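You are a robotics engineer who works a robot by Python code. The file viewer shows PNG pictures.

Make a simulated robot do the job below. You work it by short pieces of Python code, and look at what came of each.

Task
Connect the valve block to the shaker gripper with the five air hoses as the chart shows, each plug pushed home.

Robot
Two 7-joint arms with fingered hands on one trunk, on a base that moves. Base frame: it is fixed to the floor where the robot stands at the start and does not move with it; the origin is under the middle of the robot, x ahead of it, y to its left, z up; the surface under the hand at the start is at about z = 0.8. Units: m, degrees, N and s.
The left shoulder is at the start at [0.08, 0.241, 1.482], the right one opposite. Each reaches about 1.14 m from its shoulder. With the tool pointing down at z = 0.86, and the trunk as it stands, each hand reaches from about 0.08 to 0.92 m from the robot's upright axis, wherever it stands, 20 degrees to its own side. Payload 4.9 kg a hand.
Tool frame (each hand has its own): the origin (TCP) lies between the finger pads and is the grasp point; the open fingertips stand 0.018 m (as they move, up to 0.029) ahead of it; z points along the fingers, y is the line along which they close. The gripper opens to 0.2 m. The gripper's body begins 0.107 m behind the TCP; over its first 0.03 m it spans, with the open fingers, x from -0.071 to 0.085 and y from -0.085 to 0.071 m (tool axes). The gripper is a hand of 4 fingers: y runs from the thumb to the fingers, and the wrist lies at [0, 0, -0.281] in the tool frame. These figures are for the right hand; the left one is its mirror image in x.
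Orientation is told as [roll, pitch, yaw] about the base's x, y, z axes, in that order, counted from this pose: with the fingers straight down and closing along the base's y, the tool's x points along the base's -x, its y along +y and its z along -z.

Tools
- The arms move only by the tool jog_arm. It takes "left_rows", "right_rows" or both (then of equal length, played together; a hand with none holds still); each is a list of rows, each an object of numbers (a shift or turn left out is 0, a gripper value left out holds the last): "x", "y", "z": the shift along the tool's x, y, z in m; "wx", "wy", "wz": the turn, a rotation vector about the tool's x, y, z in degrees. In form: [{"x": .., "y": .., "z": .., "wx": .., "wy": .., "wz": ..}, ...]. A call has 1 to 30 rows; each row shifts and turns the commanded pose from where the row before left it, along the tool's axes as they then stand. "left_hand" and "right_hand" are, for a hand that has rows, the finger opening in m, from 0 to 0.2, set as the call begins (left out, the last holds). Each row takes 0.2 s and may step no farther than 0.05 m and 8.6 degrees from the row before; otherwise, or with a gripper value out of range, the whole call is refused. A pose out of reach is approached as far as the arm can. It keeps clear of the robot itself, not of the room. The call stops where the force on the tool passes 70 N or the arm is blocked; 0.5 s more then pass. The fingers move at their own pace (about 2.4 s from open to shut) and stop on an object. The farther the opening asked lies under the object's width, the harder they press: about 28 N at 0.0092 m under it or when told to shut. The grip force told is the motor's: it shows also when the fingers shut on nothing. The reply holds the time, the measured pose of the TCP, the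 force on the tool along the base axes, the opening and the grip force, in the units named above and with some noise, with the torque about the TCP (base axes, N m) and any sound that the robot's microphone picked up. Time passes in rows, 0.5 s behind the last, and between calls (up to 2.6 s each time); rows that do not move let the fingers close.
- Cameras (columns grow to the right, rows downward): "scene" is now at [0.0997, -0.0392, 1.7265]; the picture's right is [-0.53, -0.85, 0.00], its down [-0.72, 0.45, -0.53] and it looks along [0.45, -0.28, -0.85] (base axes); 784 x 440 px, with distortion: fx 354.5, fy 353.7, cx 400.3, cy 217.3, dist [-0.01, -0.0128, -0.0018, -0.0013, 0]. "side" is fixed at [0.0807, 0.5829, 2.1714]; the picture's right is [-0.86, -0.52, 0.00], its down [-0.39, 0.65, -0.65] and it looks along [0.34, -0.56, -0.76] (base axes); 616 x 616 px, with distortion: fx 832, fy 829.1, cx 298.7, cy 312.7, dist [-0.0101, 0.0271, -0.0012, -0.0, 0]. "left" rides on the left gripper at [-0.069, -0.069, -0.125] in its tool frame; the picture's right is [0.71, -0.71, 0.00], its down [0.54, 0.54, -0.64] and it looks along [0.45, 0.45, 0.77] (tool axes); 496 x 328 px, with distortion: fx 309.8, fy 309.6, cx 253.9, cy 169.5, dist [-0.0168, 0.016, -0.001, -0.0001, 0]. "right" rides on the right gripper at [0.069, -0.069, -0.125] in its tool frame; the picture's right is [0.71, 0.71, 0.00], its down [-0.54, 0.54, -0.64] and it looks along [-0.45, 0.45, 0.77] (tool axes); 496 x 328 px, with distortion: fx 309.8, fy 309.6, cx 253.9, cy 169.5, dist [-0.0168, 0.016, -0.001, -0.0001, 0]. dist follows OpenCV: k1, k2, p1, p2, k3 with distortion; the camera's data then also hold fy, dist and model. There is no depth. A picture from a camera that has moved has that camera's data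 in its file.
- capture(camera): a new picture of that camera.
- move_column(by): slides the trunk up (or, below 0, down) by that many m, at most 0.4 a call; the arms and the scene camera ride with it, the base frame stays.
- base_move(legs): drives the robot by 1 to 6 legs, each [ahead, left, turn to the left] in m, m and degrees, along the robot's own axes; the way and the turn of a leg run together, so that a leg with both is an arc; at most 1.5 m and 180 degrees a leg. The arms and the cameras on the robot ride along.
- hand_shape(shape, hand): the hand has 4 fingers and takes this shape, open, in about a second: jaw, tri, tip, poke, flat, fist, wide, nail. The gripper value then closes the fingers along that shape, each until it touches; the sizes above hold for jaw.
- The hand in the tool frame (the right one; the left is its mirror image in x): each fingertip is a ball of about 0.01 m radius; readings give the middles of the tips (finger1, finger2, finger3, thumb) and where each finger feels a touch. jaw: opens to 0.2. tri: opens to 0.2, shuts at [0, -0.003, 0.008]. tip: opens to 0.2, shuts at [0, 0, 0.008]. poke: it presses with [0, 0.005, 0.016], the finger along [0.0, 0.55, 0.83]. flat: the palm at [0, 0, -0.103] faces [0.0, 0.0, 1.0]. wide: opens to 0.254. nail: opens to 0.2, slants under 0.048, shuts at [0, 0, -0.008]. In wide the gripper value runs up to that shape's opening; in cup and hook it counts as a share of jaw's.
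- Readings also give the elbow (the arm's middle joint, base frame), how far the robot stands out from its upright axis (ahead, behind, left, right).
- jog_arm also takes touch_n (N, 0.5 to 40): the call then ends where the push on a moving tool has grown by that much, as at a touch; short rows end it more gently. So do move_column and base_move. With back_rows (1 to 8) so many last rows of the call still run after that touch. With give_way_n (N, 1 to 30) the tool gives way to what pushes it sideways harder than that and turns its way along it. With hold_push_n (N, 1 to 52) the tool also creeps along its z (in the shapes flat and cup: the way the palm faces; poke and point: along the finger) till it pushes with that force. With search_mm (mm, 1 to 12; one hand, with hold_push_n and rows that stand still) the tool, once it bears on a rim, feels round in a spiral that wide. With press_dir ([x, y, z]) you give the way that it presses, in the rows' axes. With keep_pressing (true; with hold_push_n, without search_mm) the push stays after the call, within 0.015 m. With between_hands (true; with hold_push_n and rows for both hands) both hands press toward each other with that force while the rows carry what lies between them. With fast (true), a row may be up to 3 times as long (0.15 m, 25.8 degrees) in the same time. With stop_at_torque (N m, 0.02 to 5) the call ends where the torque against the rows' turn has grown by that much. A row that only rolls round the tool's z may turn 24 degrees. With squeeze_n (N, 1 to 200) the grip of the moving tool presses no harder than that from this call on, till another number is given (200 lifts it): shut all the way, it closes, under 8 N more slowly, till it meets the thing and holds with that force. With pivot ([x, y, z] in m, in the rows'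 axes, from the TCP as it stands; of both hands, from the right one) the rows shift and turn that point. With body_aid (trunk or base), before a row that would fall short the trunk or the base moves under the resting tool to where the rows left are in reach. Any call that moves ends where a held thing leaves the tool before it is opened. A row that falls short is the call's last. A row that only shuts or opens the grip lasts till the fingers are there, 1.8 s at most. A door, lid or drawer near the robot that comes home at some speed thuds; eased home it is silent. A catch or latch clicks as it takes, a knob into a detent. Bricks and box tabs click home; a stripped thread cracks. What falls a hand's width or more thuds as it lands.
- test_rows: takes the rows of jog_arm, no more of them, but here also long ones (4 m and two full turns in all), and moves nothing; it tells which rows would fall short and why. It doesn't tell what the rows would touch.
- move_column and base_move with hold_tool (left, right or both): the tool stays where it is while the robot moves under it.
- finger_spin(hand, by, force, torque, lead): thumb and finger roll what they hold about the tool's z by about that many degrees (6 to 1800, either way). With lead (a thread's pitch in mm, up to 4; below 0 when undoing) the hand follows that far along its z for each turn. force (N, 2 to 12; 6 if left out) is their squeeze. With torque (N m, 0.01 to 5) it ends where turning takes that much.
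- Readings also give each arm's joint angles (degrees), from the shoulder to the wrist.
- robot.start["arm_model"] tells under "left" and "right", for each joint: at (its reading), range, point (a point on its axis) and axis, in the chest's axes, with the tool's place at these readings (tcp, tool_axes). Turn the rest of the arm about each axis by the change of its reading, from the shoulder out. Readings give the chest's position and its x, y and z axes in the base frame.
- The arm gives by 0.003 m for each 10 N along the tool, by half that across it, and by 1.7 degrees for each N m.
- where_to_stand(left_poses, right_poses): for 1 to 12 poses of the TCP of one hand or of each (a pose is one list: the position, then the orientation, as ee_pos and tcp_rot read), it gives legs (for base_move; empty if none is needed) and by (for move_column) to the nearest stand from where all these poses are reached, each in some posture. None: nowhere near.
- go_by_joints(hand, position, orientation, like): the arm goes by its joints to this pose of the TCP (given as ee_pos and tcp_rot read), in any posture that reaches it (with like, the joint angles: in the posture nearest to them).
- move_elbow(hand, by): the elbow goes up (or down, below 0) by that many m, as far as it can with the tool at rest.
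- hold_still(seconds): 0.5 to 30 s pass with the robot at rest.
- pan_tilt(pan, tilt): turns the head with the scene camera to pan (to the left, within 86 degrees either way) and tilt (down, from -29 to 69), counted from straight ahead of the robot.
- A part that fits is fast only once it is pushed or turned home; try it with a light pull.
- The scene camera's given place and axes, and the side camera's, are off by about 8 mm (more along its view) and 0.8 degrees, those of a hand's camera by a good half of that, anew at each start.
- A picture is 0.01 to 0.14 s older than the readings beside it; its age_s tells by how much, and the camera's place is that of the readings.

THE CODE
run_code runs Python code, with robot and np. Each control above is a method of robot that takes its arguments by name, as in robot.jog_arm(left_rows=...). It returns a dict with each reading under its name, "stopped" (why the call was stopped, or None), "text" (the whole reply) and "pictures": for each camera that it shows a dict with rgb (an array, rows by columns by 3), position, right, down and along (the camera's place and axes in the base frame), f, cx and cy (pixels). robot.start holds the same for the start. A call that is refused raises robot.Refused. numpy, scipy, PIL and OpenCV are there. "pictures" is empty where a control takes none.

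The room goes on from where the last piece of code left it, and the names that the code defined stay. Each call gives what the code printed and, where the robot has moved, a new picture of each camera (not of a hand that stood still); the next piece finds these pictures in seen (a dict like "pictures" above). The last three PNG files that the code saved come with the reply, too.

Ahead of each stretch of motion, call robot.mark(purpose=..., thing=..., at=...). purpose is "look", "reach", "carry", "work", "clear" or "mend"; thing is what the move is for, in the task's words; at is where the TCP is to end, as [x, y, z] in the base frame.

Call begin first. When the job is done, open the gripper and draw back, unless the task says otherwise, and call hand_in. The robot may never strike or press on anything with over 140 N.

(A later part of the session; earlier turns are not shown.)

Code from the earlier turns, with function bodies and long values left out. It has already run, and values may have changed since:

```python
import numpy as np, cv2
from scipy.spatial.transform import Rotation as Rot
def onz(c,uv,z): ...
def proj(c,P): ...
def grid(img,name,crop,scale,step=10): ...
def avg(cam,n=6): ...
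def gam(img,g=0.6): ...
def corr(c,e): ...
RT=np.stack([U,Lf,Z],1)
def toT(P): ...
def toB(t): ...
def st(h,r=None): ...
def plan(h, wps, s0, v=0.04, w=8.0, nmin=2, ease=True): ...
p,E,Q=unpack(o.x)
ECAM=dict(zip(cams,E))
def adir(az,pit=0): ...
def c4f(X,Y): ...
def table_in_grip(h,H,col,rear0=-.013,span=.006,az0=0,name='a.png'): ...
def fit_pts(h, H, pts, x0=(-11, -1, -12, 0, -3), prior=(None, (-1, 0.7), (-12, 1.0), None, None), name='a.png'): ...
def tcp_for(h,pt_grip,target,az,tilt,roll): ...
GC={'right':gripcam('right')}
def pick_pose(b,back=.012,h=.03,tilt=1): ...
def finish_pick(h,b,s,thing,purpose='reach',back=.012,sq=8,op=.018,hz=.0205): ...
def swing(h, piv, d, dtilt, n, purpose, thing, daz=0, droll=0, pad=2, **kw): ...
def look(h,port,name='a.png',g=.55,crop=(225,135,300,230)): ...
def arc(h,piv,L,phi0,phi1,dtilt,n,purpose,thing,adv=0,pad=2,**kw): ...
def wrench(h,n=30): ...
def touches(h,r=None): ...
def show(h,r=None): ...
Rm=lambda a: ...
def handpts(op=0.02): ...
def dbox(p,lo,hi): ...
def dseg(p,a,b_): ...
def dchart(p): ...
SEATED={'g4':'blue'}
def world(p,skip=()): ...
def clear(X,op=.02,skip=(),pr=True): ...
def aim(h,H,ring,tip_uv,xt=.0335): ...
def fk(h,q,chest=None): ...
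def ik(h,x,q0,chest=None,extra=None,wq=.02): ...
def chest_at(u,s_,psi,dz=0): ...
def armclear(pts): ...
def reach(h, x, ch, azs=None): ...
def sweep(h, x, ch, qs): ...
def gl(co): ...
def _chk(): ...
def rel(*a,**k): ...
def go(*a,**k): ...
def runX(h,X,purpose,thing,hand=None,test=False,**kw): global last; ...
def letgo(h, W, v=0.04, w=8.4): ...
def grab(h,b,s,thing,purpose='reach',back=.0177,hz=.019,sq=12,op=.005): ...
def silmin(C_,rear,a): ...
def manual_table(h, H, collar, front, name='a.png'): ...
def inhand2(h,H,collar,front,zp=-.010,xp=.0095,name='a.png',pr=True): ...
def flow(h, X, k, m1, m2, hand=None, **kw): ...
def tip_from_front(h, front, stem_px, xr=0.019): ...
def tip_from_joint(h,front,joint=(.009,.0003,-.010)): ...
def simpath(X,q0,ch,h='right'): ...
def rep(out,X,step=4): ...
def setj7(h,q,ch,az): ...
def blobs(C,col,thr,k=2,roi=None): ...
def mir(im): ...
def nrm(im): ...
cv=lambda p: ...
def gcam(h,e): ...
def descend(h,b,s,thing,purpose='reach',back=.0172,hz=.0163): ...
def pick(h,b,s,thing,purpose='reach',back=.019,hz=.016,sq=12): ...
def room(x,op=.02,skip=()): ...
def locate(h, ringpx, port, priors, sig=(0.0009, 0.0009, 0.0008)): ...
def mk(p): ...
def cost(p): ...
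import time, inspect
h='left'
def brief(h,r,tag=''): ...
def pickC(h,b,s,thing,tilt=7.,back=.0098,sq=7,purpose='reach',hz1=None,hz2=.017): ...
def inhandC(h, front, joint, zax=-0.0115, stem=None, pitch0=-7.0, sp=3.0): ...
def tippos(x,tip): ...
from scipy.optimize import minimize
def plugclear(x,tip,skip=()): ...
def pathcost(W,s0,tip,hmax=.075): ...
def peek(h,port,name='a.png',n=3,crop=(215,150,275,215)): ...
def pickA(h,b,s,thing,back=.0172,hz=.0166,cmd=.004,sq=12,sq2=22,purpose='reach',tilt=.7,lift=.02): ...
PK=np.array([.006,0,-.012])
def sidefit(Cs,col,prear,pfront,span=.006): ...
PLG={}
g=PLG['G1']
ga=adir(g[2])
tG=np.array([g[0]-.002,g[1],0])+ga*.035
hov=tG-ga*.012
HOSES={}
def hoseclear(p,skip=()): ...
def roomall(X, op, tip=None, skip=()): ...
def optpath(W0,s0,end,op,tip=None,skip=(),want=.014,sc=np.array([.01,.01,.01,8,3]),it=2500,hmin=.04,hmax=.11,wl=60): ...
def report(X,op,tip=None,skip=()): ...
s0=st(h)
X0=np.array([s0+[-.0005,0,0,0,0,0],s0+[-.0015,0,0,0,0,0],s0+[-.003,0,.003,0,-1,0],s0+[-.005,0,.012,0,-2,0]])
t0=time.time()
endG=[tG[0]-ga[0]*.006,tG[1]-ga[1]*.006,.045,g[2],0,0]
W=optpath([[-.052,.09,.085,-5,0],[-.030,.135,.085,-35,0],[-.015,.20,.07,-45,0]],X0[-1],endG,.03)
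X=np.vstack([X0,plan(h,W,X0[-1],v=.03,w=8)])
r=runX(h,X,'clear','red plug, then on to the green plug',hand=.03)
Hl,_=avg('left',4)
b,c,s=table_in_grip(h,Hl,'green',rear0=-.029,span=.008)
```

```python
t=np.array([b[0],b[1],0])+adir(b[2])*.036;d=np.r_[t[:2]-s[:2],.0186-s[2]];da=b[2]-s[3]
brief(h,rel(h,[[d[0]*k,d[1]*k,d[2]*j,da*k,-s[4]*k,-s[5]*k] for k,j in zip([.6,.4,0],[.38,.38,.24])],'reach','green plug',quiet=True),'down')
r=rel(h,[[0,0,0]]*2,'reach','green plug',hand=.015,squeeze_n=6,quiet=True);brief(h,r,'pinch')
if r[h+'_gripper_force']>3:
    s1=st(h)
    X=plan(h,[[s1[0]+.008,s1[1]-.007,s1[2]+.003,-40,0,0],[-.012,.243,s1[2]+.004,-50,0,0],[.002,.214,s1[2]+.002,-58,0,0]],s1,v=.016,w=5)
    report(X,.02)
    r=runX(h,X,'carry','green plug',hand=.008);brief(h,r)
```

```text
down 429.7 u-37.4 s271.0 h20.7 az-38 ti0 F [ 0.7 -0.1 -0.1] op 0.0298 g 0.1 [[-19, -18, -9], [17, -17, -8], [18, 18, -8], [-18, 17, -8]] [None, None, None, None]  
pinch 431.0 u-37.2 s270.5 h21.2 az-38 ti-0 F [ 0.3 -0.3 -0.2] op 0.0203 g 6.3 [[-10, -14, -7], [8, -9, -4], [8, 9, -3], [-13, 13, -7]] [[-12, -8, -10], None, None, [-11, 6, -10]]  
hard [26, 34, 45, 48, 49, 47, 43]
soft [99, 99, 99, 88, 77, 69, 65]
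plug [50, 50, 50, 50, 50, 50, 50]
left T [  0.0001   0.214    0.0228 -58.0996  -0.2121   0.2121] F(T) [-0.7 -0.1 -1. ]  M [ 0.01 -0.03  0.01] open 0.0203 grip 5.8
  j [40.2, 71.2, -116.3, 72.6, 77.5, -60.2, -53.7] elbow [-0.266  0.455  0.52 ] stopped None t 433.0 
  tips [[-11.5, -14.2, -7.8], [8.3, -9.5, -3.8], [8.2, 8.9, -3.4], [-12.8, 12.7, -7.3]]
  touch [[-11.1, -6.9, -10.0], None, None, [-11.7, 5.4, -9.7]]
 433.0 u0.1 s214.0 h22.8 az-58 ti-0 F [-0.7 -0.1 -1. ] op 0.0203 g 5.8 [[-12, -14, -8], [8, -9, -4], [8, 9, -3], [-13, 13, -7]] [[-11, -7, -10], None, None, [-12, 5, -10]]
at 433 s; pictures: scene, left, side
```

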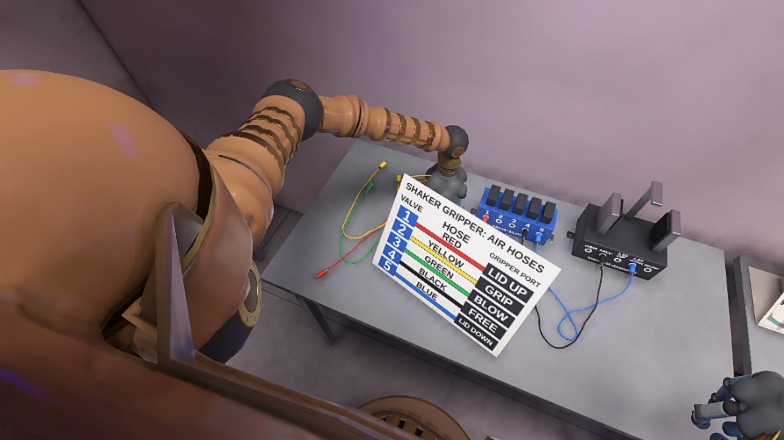

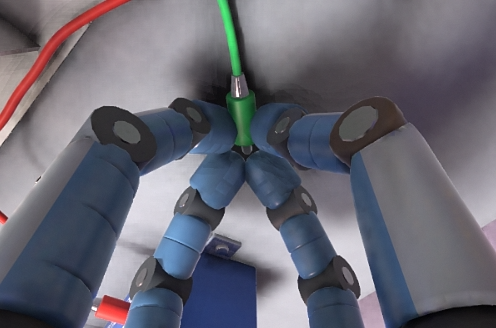

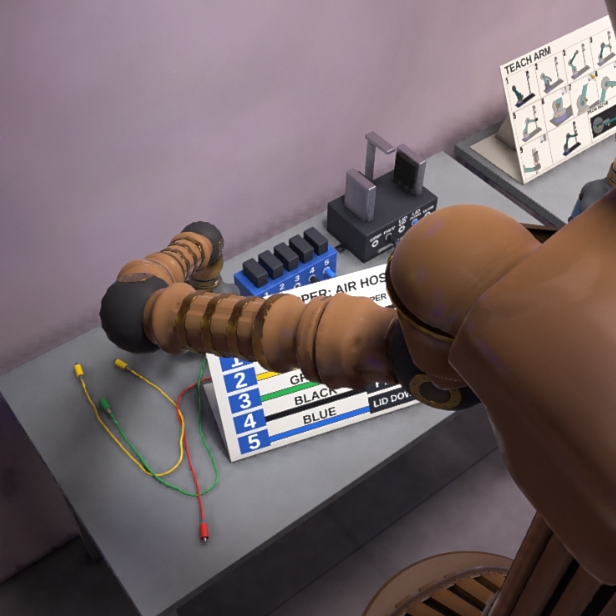

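```python
s0=st(h);a=adir(s0[3]+4)
r=rel(h,[[0,0,-.001],[0,0,.001],[0,0,.009],[-a[0]*.010,-a[1]*.010,.006,1],[-a[0]*.016,-a[1]*.016,.003,1.5],[-a[0]*.013,-a[1]*.013,0,1],[-a[0]*.006,-a[1]*.006,0,.5]],'reach','green plug',hand=.0255,quiet=True);brief(h,r)
Hl,_=avg('left',4)
b,c,s=table_in_grip(h,Hl,'green',rear0=.016,span=.008)
```

```text
435.2 u-26.1 s249.4 h41.8 az-54 ti-0 F [-0.1  1.1  0.2] op 0.026 g 0.0 [[-15, -16, -8], [17, -16, -8], [15, 16, -8], [-16, 16, -8]] [None, None, None, None]  
plug rear u,s,az [-19.99 240.09 -48.57] score 0.088
tool [ -0.0257   0.2502   0.0424 -54.036   -0.0457   0.0701] centre in grip frame [ 24.5  -0.1 -33.4] yaw 5.5
at 435 s; pictures: scene, left, side, a.png
```

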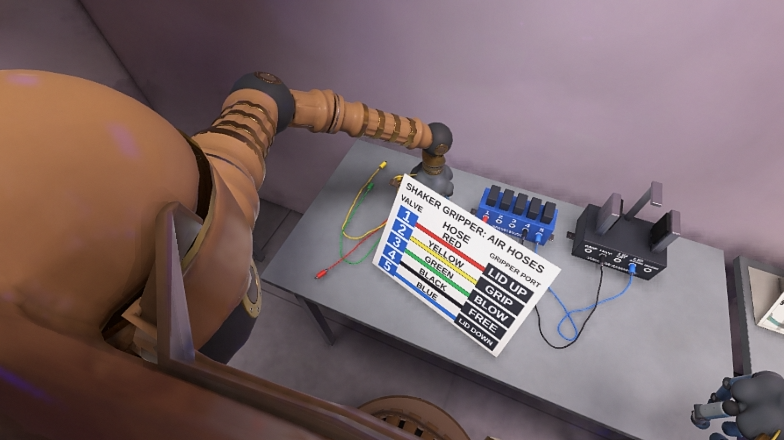

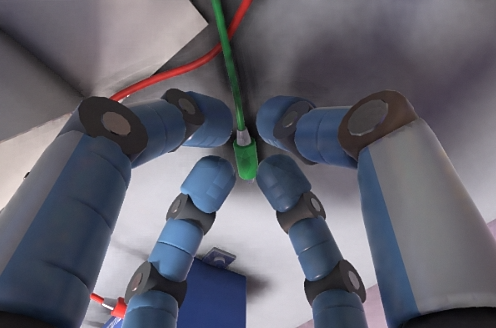

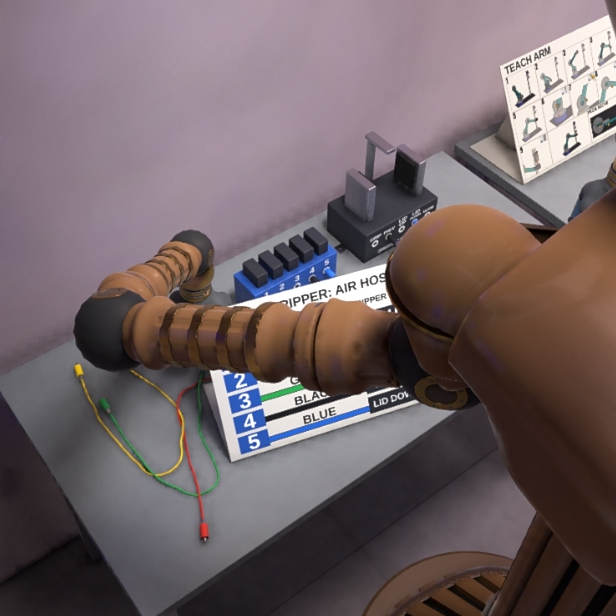

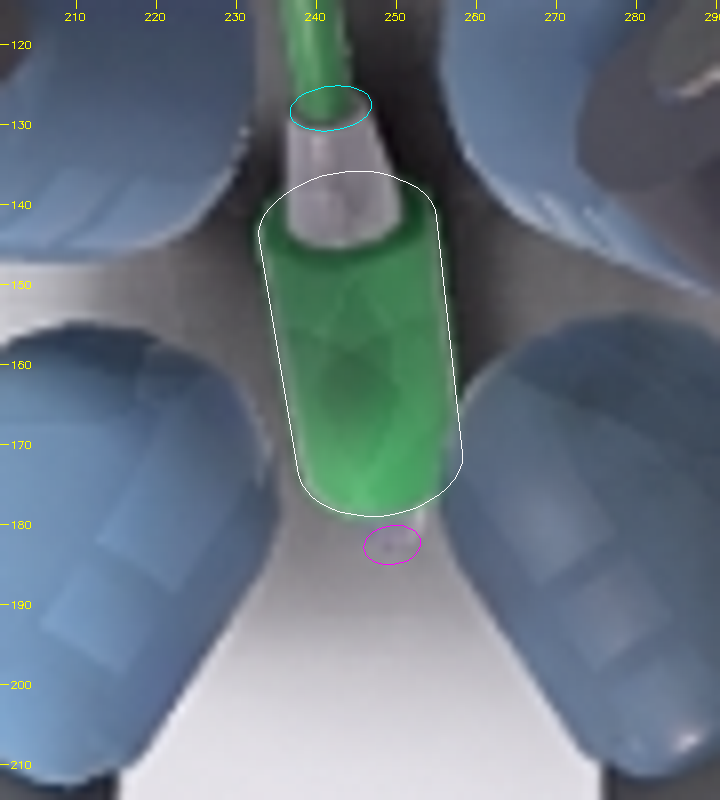

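```python
b=(b[0],b[1],b[2]+1)
ok=pickA(h,b,s,'green plug');print(ok)
Hl2,_=avg('left',2)
grid(Hl2['rgb'],'b.png',(205,110,290,240),8)
```

```text
down 436.5 u-30.8 s252.5 h18.3 az-47 ti1 F [-0.4  0.3  9.1] op 0.027 g 0.0 [[-16, -16, -8], [16, -15, -8], [15, 16, -8], [-16, 16, -8]] [[-17, -11, -19], [12, -17, -19], None, [-19, 14, -18]]  
pinch 437.4 u-30.2 s252.5 h20.0 az-47 ti1 F [ 1.  -0.3  8.1] op 0.0111 g 11.7 [[-10, -10, -8], [10, -11, -8], [9, 11, -7], [-9, 10, -8]] [[-11, -6, -20], [10, -7, -15], [10, 8, -15], [-15, 7, -20]]  
shut 438.7 u-30.5 s253.0 h17.3 az-47 ti1 F [0.7 4.4 6.5] op 0.0094 g 18.3 [[-7, -9, -6], [4, -8, -5], [5, 7, -5], [-7, 7, -6]] [None, None, None, None]  
lift 440.4 u-31.6 s253.4 h35.5 az-47 ti1 F [0.1 0.6 1.7] op 0.0085 g 10.4 [[-7, -9, -8], [5, -8, -6], [5, 7, -6], [-7, 7, -6]] [None, None, None, None]  
True
at 440 s; pictures: scene, left, side, b.png
```

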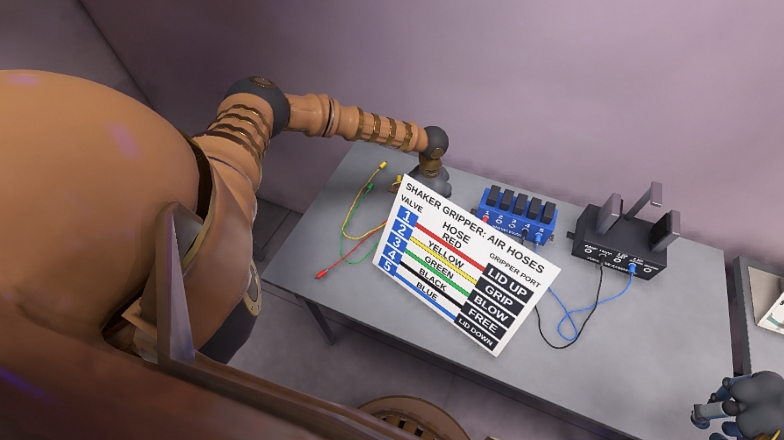

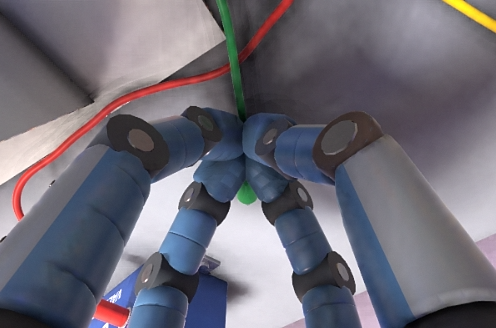

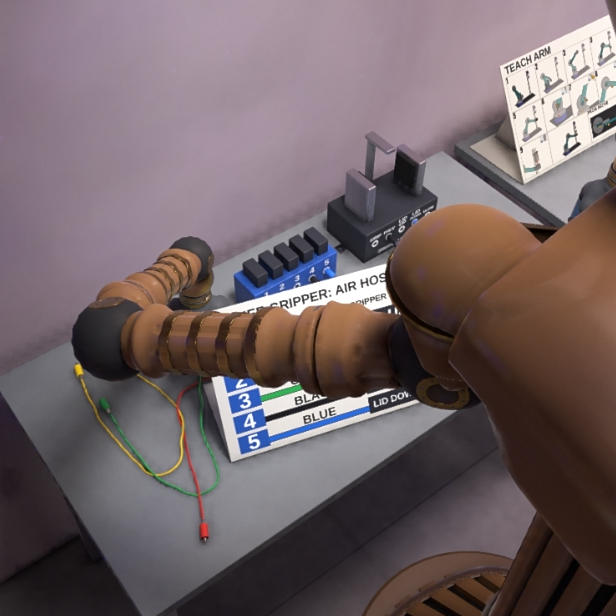

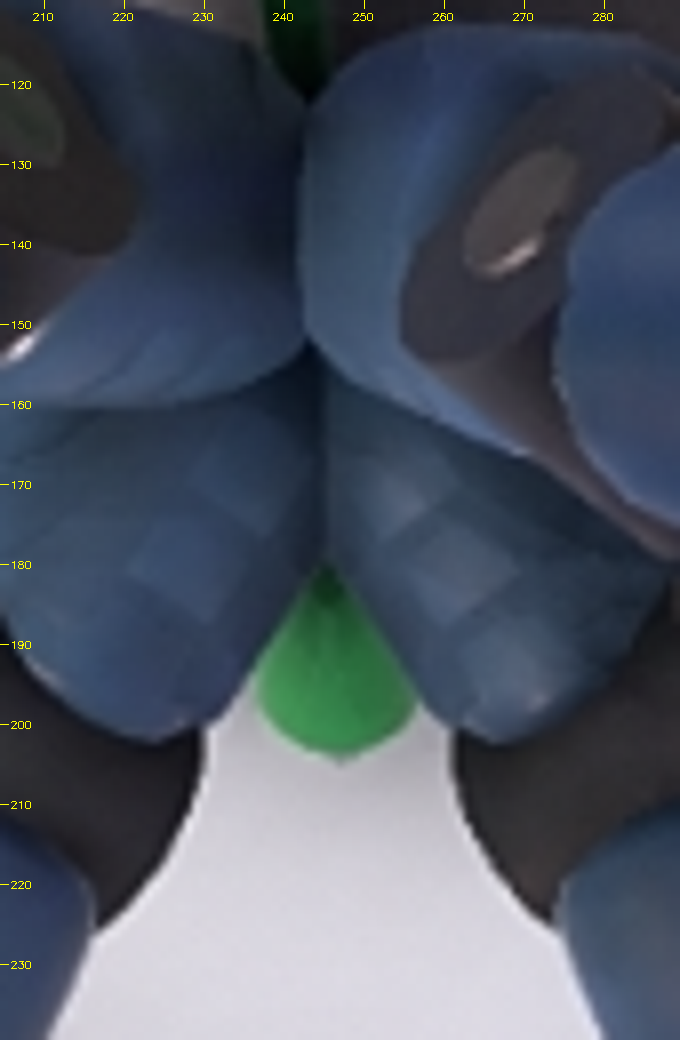

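```python
tip,yw,pt=tip_from_front(h,(246.8,204),0.7,xr=.0195)
HOSES['v4']=[[-.045,-.046,.049],[-.09,-.048,.036],[-.14,-.06,.012]];HOSES['v5']=[[-.045,-.086,.049],[-.09,-.088,.036],[-.14,-.11,.012]]
q=toT(Q['v3']);s0=st(h)
pre=np.array(tcp_for(h,tip,q+[-.010,0,.0],3,4,0));print(pre.round(4));report(pre,.012,tip)
W=optpath([[-.030,.195,.068,-70,0],[-.058,.115,.092,-88,0],[-.070,.035,.094,-70,0],[-.066,.002,.088,-25,0]],s0,pre,.012,tip,it=3500,hmax=.10)
X=plan(h,W,s0,v=.022,w=7);report(X,.012,tip);print(len(X))
print(runX(h,X,'carry','green plug',test=True))
```

```text
rear [ 19.5   0.3 -14.2] yaw -0.1 pitch -11.2 tip [ 53.8   0.2 -21. ] px [247.  202.9]
[-0.0665 -0.0086  0.0678  3.      4.      0.    ]
hard [22]
soft [16]
plug [7]
cost 24.6 [[-0.042, 0.207, 0.055, -68.355, 0.602, 0.0], [-0.066, 0.131, 0.085, -75.784, 0.902, 0.0], [-0.07, 0.025, 0.1, -67.789, 0.884, 0.0], [-0.066, -0.013, 0.088, -17.796, -0.066, 0.0], [-0.066, -0.009, 0.068, 3.0, 4.0, 0.0]]
hard [32, 35, 30, 23, 17, 17, 26, 18, 18, 20, 21, 23, 23, 21, 18, 16, 15, 14, 14, 14, 15, 17, 20, 23, 22]
soft [97, 90, 81, 71, 56, 39, 22, 13, 13, 18, 30, 35, 34, 27, 23, 19, 16, 14, 12, 12, 13, 16, 19, 17, 16]
plug [81, 76, 71, 56, 43, 39, 43, 47, 48, 48, 48, 47, 46, 40, 34, 28, 23, 19, 15, 12, 10, 8, 8, 7, 7]
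25
every row is in reach
left fingertips at the last pose, as now bent (base frame): [[0.637, -0.446, 0.862], [0.649, -0.449, 0.864], [0.654, -0.436, 0.863], [0.642, -0.431, 0.863]]
at 440 s; pictures: scene, side
```

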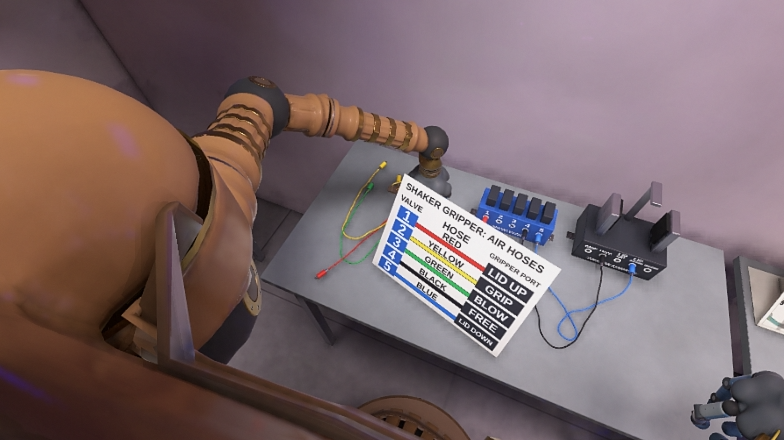

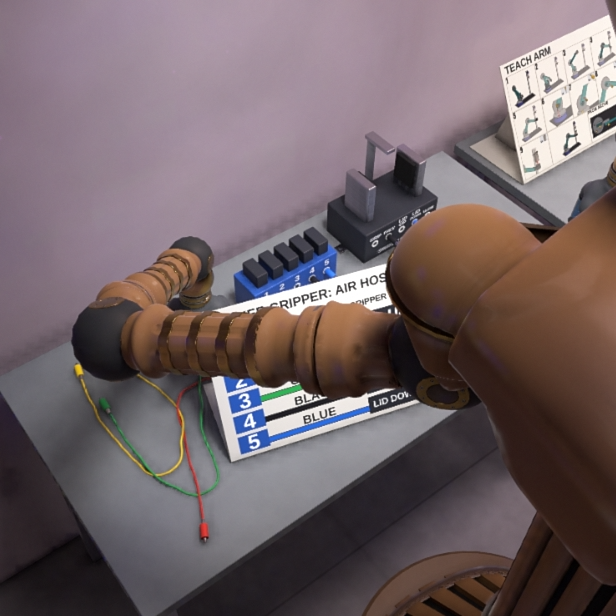

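```python
r=runX(h,X,'carry','green plug');brief(h,r)
H=peek(h,'v3',crop=(215,175,275,240))
```

```text
left T [-0.067  -0.0096  0.0686  2.5367  4.0298 -0.21  ] F(T) [-0.7 -0.3  0.5]  M [-0.01  0.01 -0.02] open 0.0051 grip 9.7
  j [25.6, 68.2, -108.2, 82.8, 65.0, -69.1, 32.5] elbow [-0.236  0.351  0.504] stopped None t 445.9 
  tips [[-7.4, -8.8, -7.5], [4.2, -6.8, -5.6], [5.3, 6.7, -5.7], [-7.6, 6.9, -7.3]]
  touch [None, None, None, None]
 445.9 u-67.0 s-9.6 h68.6 az3 ti4 F [-0.7 -0.3  0.5] op 0.0051 g 9.7 [[-7, -9, -8], [4, -7, -6], [5, 7, -6], [-8, 7, -7]] [None, None, None, None]  
ring [-0.0014 -0.0048  0.0492] r 9.05 px [249.6 210.3] score 0.223
tool [-0.0669 -0.0096  0.0682]
at 446 s; pictures: scene, left, side, a.png
```

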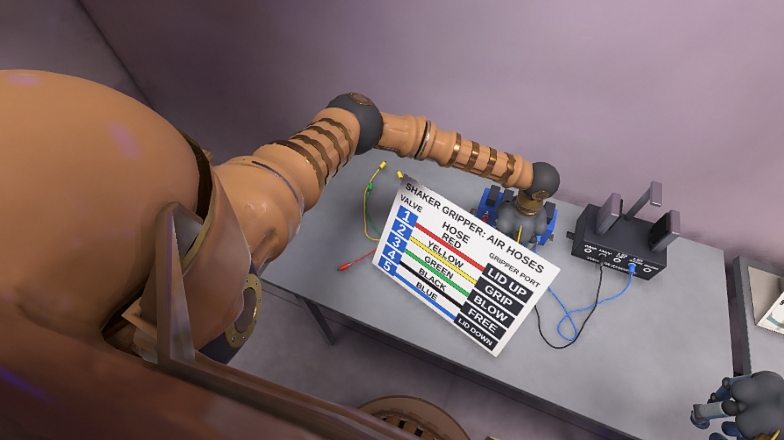

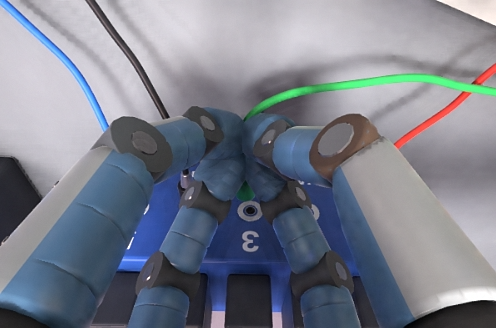

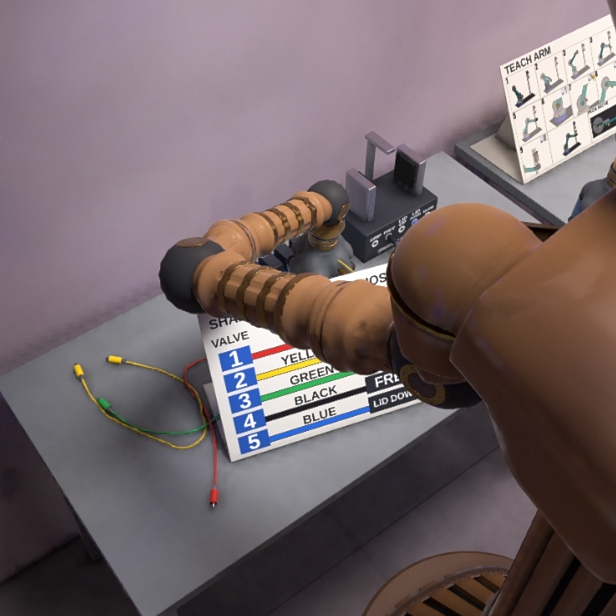

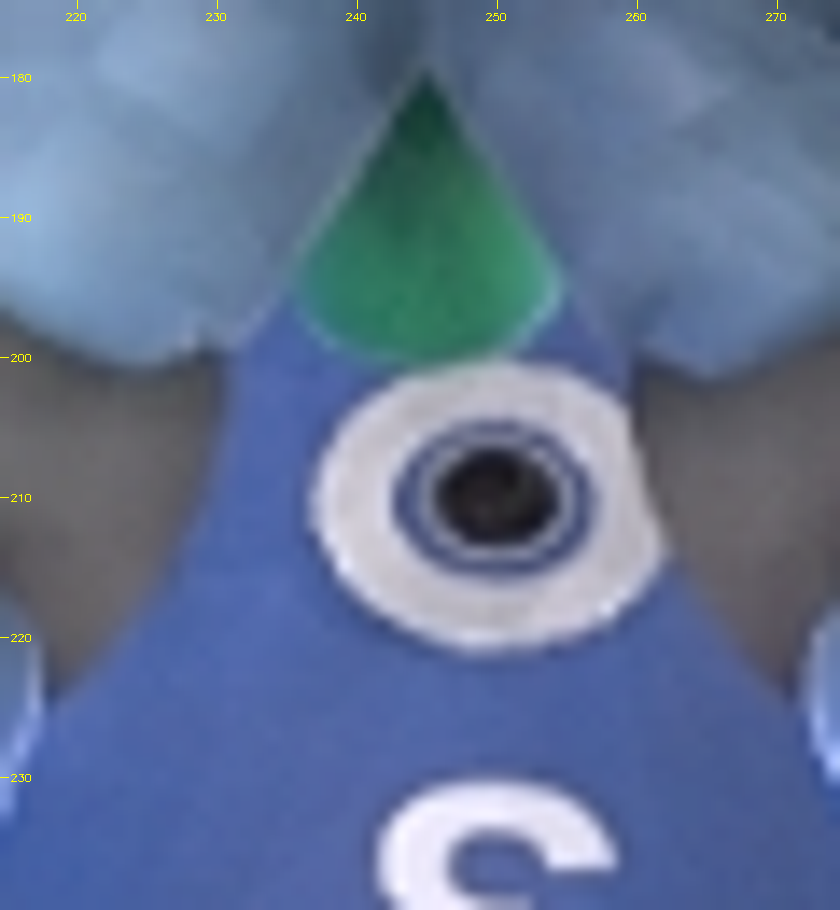

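```python
tip=np.array([.0525,-.0006,-.0235]);print(proj(GC[h],tip))
r=swing(h,tip,[.0072,.0036,.0036],4,3,'work','green plug into valve port 3',daz=-1,pad=0,quiet=True);brief(h,r)
H=peek(h,'v3',crop=(215,165,275,230))
```

```text
[[245.7549 198.9366]]
 447.1 u-61.1 s-6.0 h68.8 az2 ti8 F [-0.2  0.5  0.7] op 0.0052 g 10.0 [[-7, -9, -8], [4, -7, -6], [5, 7, -6], [-8, 7, -7]] [None, None, None, None]  
ring [-0.0014 -0.0042  0.0488] r 8.87 px [244.4 200.2] score 0.127
tool [-0.0625 -0.0042  0.0678]
at 447 s; pictures: scene, left, side, a.png
```

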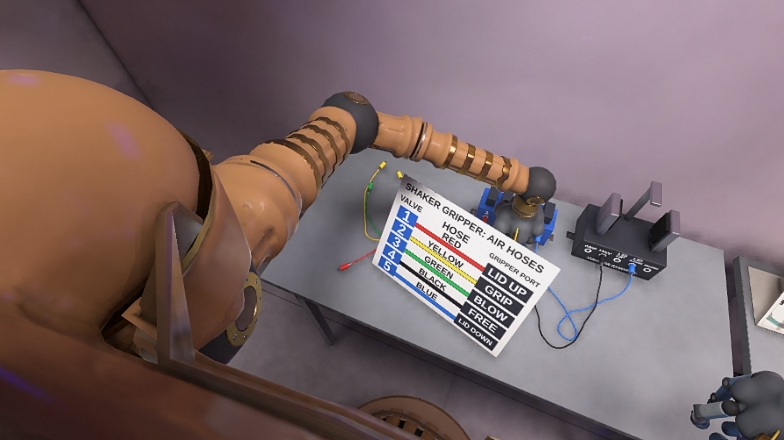

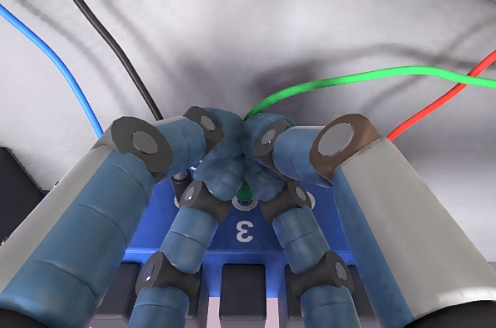

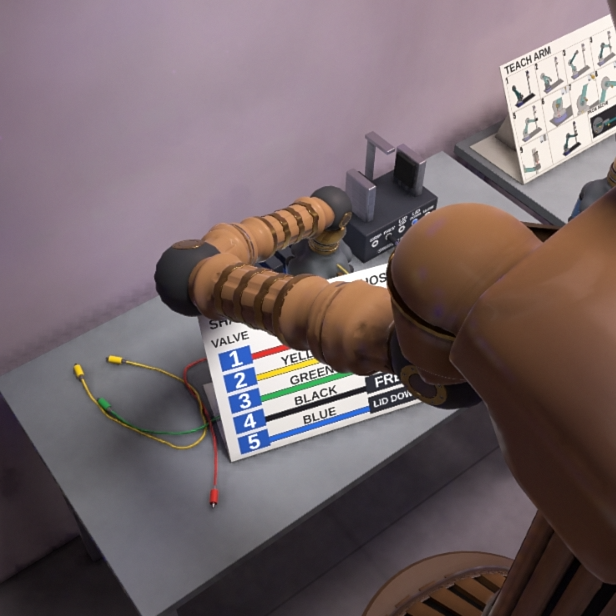

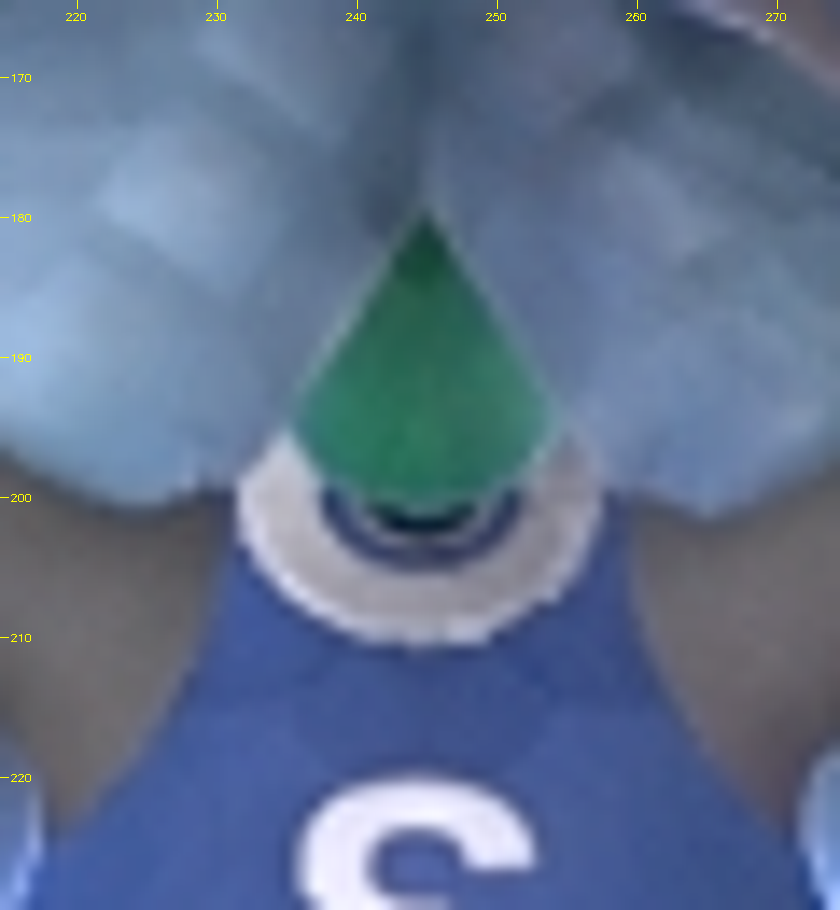

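```python
r=rel(h,[[.002,0,-.001],[.0025,0,-.0018],[.002,0,-.0014],[0,0,0],[0,0,0]],'work','green plug into valve port 3',quiet=True);brief(h,r);print(np.array(r.get(h+'_mean force'))@RT)
H=peek(h,'v3',crop=(215,165,275,230))
```

```text
448.6 u-57.5 s-6.7 h61.9 az2 ti8 F [-3.   0.3 -0.7] op 0.0054 g 22.5 [[-8, -8, -7], [3, -7, -6], [5, 7, -6], [-8, 7, -7]] [None, None, None, None]  
[-2.6079  0.2082 -0.09  ]
ring [-0.0014 -0.0053  0.0495] r 9.19 px [245.6 201.5] score 0.1
tool [-0.0577 -0.006   0.0641]
at 449 s; pictures: scene, left, side, a.png
```

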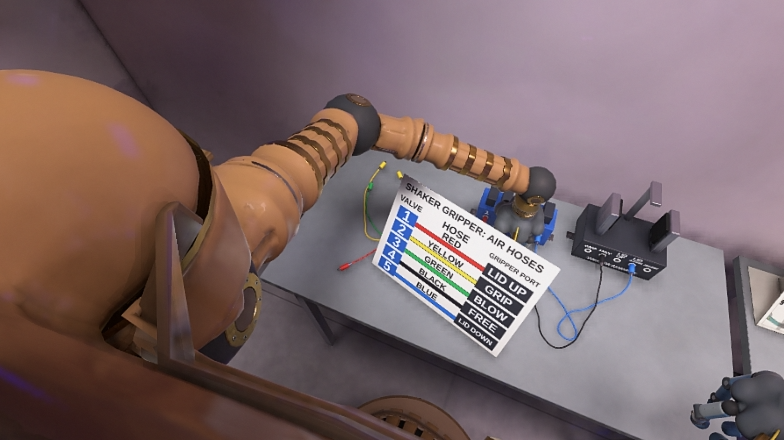

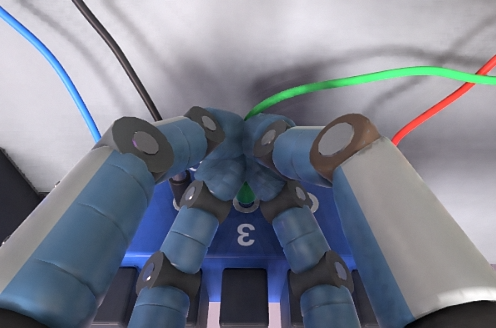

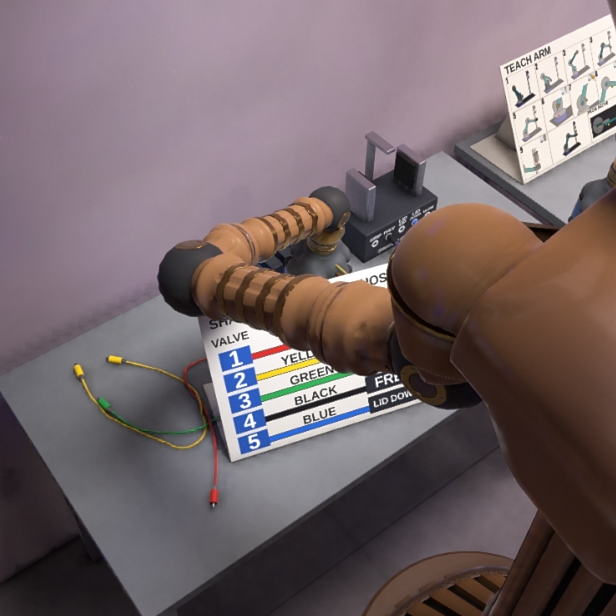

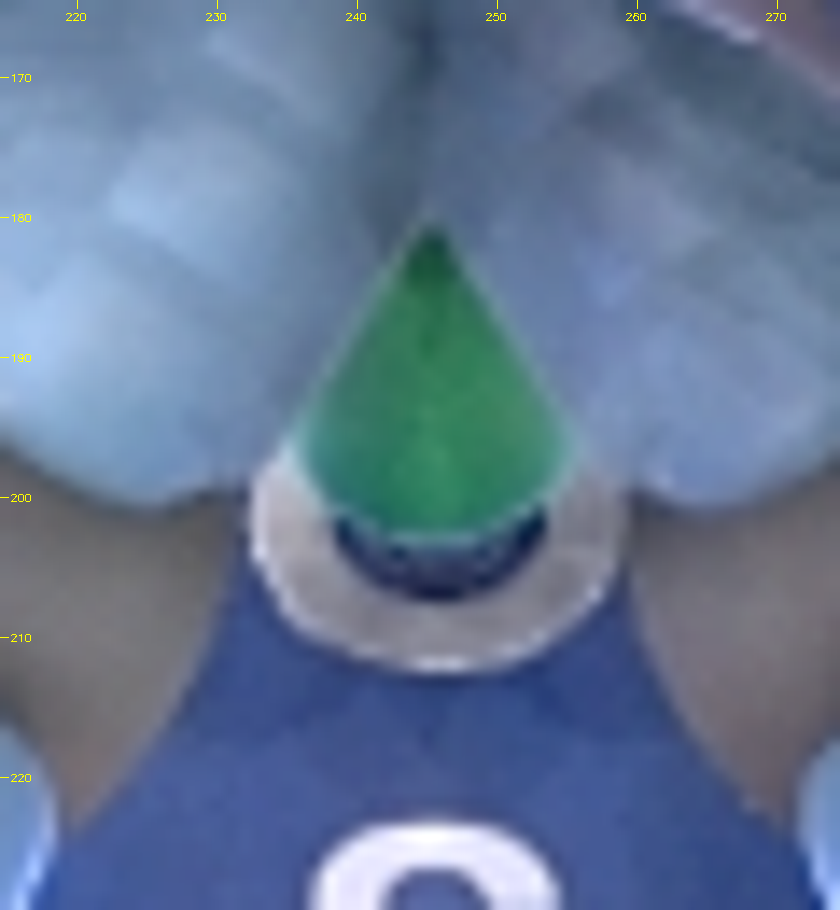

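```python
def seat(h,port,thing,d1=.008,dh=0.,ds=0.,dt=0.,daz=0.,d2=.005):
    r=swing(h,PK,[d1,ds,dh],dt,4,'work',thing,daz=daz,pad=0,quiet=True);brief(h,r,'push')
    for k in range(2):
        if r.get('heard')=='snap' or r['stopped'] or (np.array(r[h+'_force'])@RT)[0]<-16: break
        r=swing(h,PK,[d2 if k==0 else .003,0,0],0,2,'work',thing,pad=0,quiet=True);brief(h,r,'push')
    if r.get('heard')!='snap': return False
    F=-(np.array(r[h+'_force'])@RT)[0];back=.0035+.00075*max(F,0)
    r=rel(h,[[-back*.36,0,0],[-back*.36,0,0],[-back*.28,0,0],[0,0,0],[0,0,0]],'work',thing,quiet=True);brief(h,r,'pull');print('pull force',(np.array(r.get(h+'_mean force',r[h+'_force']))@RT).round(1))
    return True
ok=seat(h,'v3','green plug into valve port 3',d1=.008,dh=-.0015,daz=-1);print(ok)
H=peek(h,'v3',n=2,crop=(215,165,275,230))
```

```text
push 449.9 u-50.2 s-5.3 h61.9 az1 ti8 F [-11.2   0.2  -0.6] op 0.0053 g 21.8 [[-9, -7, -7], [3, -6, -5], [4, 7, -6], [-8, 7, -7]] [None, None, None, None]  
push 450.6 u-47.9 s-5.9 h62.7 az1 ti8 F [-12.9   1.2   1.5] op 0.0052 g 22.1 [[-9, -7, -7], [3, -6, -5], [4, 7, -6], [-8, 7, -7]] [None, None, None, None] snap 
pull 451.8 u-52.9 s-3.4 h63.4 az1 ti9 F [ 6.6  0.2 -0.4] op 0.005 g 21.8 [[-6, -8, -6], [4, -6, -6], [5, 6, -6], [-6, 7, -6]] [None, None, None, None]  
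pull force [ 6.3 -0.1 -0.4]
True
ring [-0.0014 -0.0048  0.0486] r 9.08 px [244.5 197.1] score 0.049
tool [-0.0537 -0.0039  0.0633]
at 452 s; pictures: scene, left, side, a.png
```

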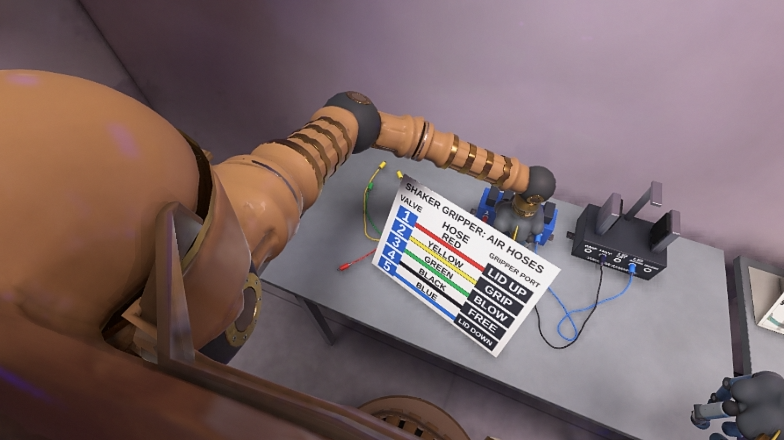

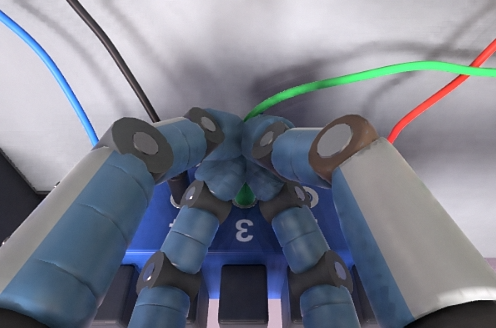

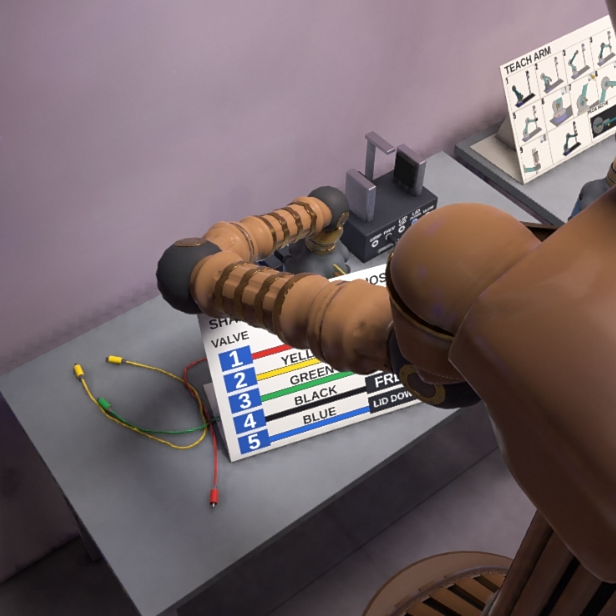

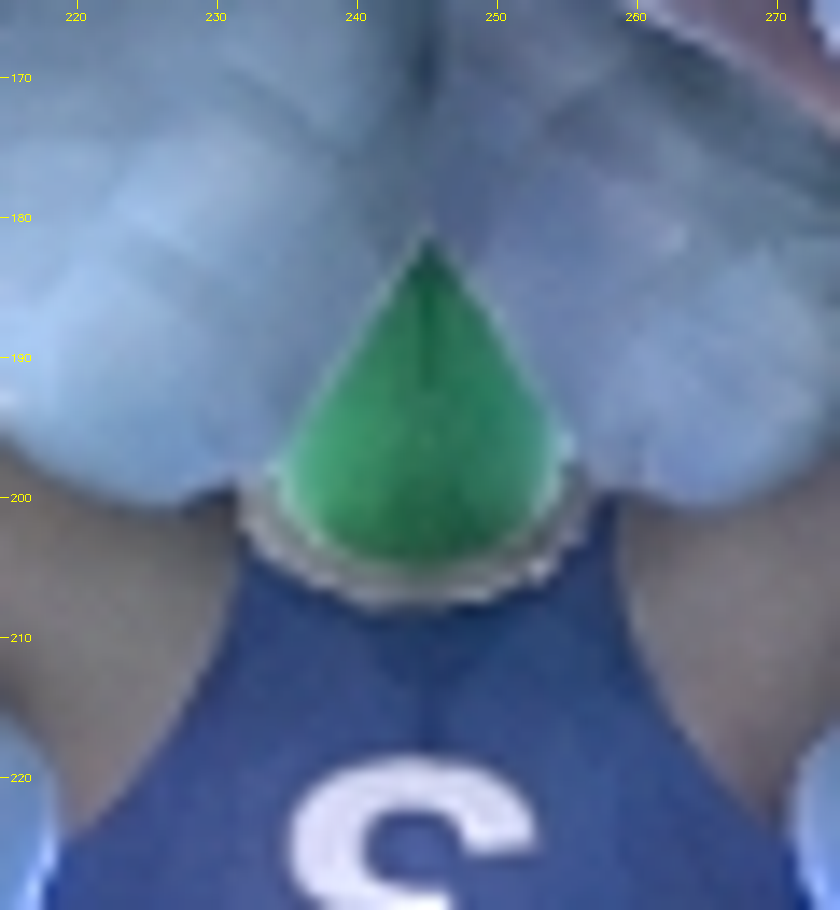

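```python
SEATED['v3']='green'
cs,_=avg('side',6);Cs=corr(cs,ECAM['side'])
grid(gam(np.clip(cs['rgb']*1.25,0,255).astype('u1'),.85),'b.png',(60,340,250,520),6)
grid(gam(np.clip(cs['rgb']*1.6,0,255).astype('u1'),.8),'a.png',(170,350,230,460),10)
C=corr(H,ECAM[h])
for nm,pts in [('green',[((252,112),.048),((290,92),.045),((350,76),.038),((420,66),.028),((495,72),.018)]),('red',[((393,135),.042),((430,103),.032),((470,70),.02),((495,45),.012)])]:
    print(nm,[tuple(toT(onz(C,p,.8+z)).round(3).tolist()) for p,z in pts])
```

```text
green [(-0.073, -0.0, 0.048), (-0.083, 0.018, 0.045), (-0.088, 0.048, 0.038), (-0.088, 0.086, 0.028), (-0.079, 0.136, 0.018)]
red [(-0.053, 0.08, 0.042), (-0.068, 0.099, 0.032), (-0.081, 0.12, 0.02), (-0.091, 0.131, 0.012)]
at 452 s; pictures: b.png, a.png
```

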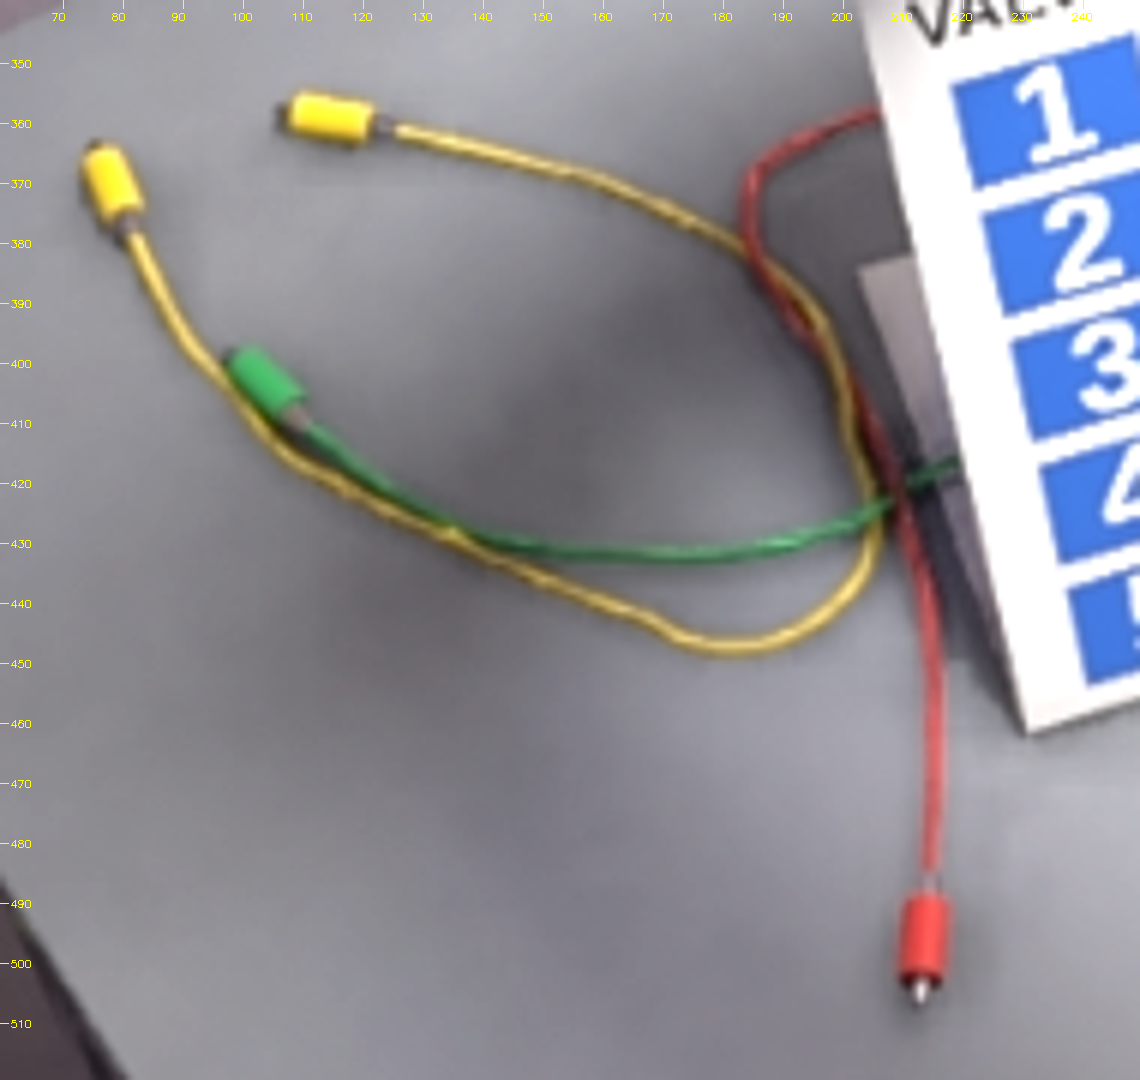

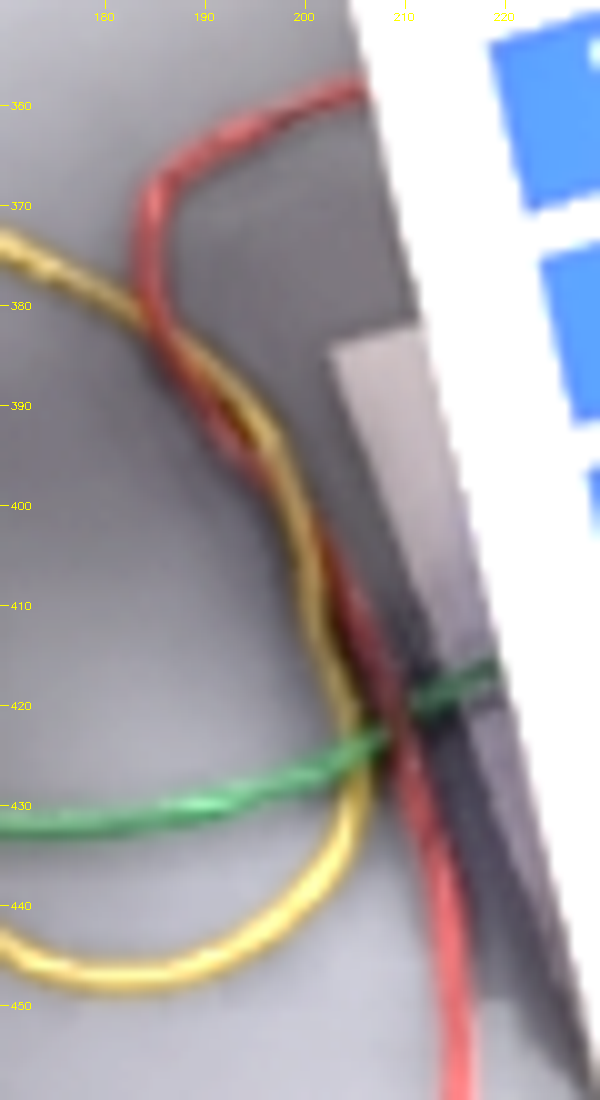

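```python
for k,col,a,f in [('G2','green',(108,406),(100,399)),('Y1','yellow',(121,360),(108,358.5)),('Y2','yellow',(80,375),(76,364)),('R2','red',(214,489),(213,502))]:
    print(k,end=' ');PLG[k]=sidefit(Cs,col,a,f)
HOSES['v3']=[[-.045,-.005,.05],[-.073,0,.048],[-.085,.02,.045],[-.088,.086,.028],[-.08,.136,.018]]
g=PLG['Y1'];ga=adir(g[2]);endY=[g[0]-.002-ga[0]*.016,g[1]-ga[1]*.016,.043,g[2],0,0];print(endY)
s0=st(h);X0=np.array([s0+[.0015,0,0,0,0,0],s0+[.003,0,0,0,0,0],s0+[.002,0,.003,0,-1,0],s0+[.001,0,.012,0,-2,0]])
W=optpath([[-.05,.01,.095,0,3],[-.042,.09,.10,0,0],[-.01,.19,.09,5,0],[.035,.30,.07,25,0]],X0[-1],endY,.0255,it=3000,hmax=.125)
X=np.vstack([X0,plan(h,W,X0[-1],v=.035,w=8)]);report(X,.0255);print(len(X))
print(runX(h,X,'clear','green plug',test=True))
```

```text
G2 plug rear u,s,az [-10.32 465.98   8.63] score 0.12
Y1 plug rear u,s,az [ 78.24 387.88  40.25] score 0.289
Y2 plug rear u,s,az [ 94.09 472.8  -10.08] score 0.268
R2 plug rear u,s,az [-286.17  396.22  142.11] score 0.204
[np.float64(0.06402776815987876), np.float64(0.3775402905947427), 0.043, np.float64(40.25402410421731), 0, 0]
cost 59.6 [[-0.042, -0.024, 0.097, -0.103, 15.764, 0.0], [-0.049, 0.067, 0.097, 11.307, 4.692, 0.0], [-0.072, 0.065, 0.116, 56.46, 6.934, 0.0], [0.041, 0.309, 0.065, 37.361, 1.501, 0.0], [0.064, 0.378, 0.043, 40.254, 0.0, 0.0]]
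hard [10, 9, 10, 13, 13, 16, 16, 14, 12, 13, 16, 20, 24, 25, 25, 17, 24, 25, 40, 61, 65, 70, 77, 84, 86, 83]
soft [5, 5, 6, 12, 14, 26, 27, 29, 31, 33, 36, 40, 44, 49, 47, 41, 47, 60, 81, 99, 99, 99, 99, 99, 99, 99]
plug [50, 50, 50, 50, 50, 50, 50, 50, 50, 50, 50, 50, 50, 50, 50, 50, 50, 50, 50, 50, 50, 50, 50, 50, 50, 50]
26
every row is in reach
left fingertips at the last pose, as now bent (base frame): [[0.905, -0.141, 0.834], [0.914, -0.134, 0.834], [0.911, -0.123, 0.834], [0.901, -0.126, 0.835]]
at 452 s; pictures: scene, side
```

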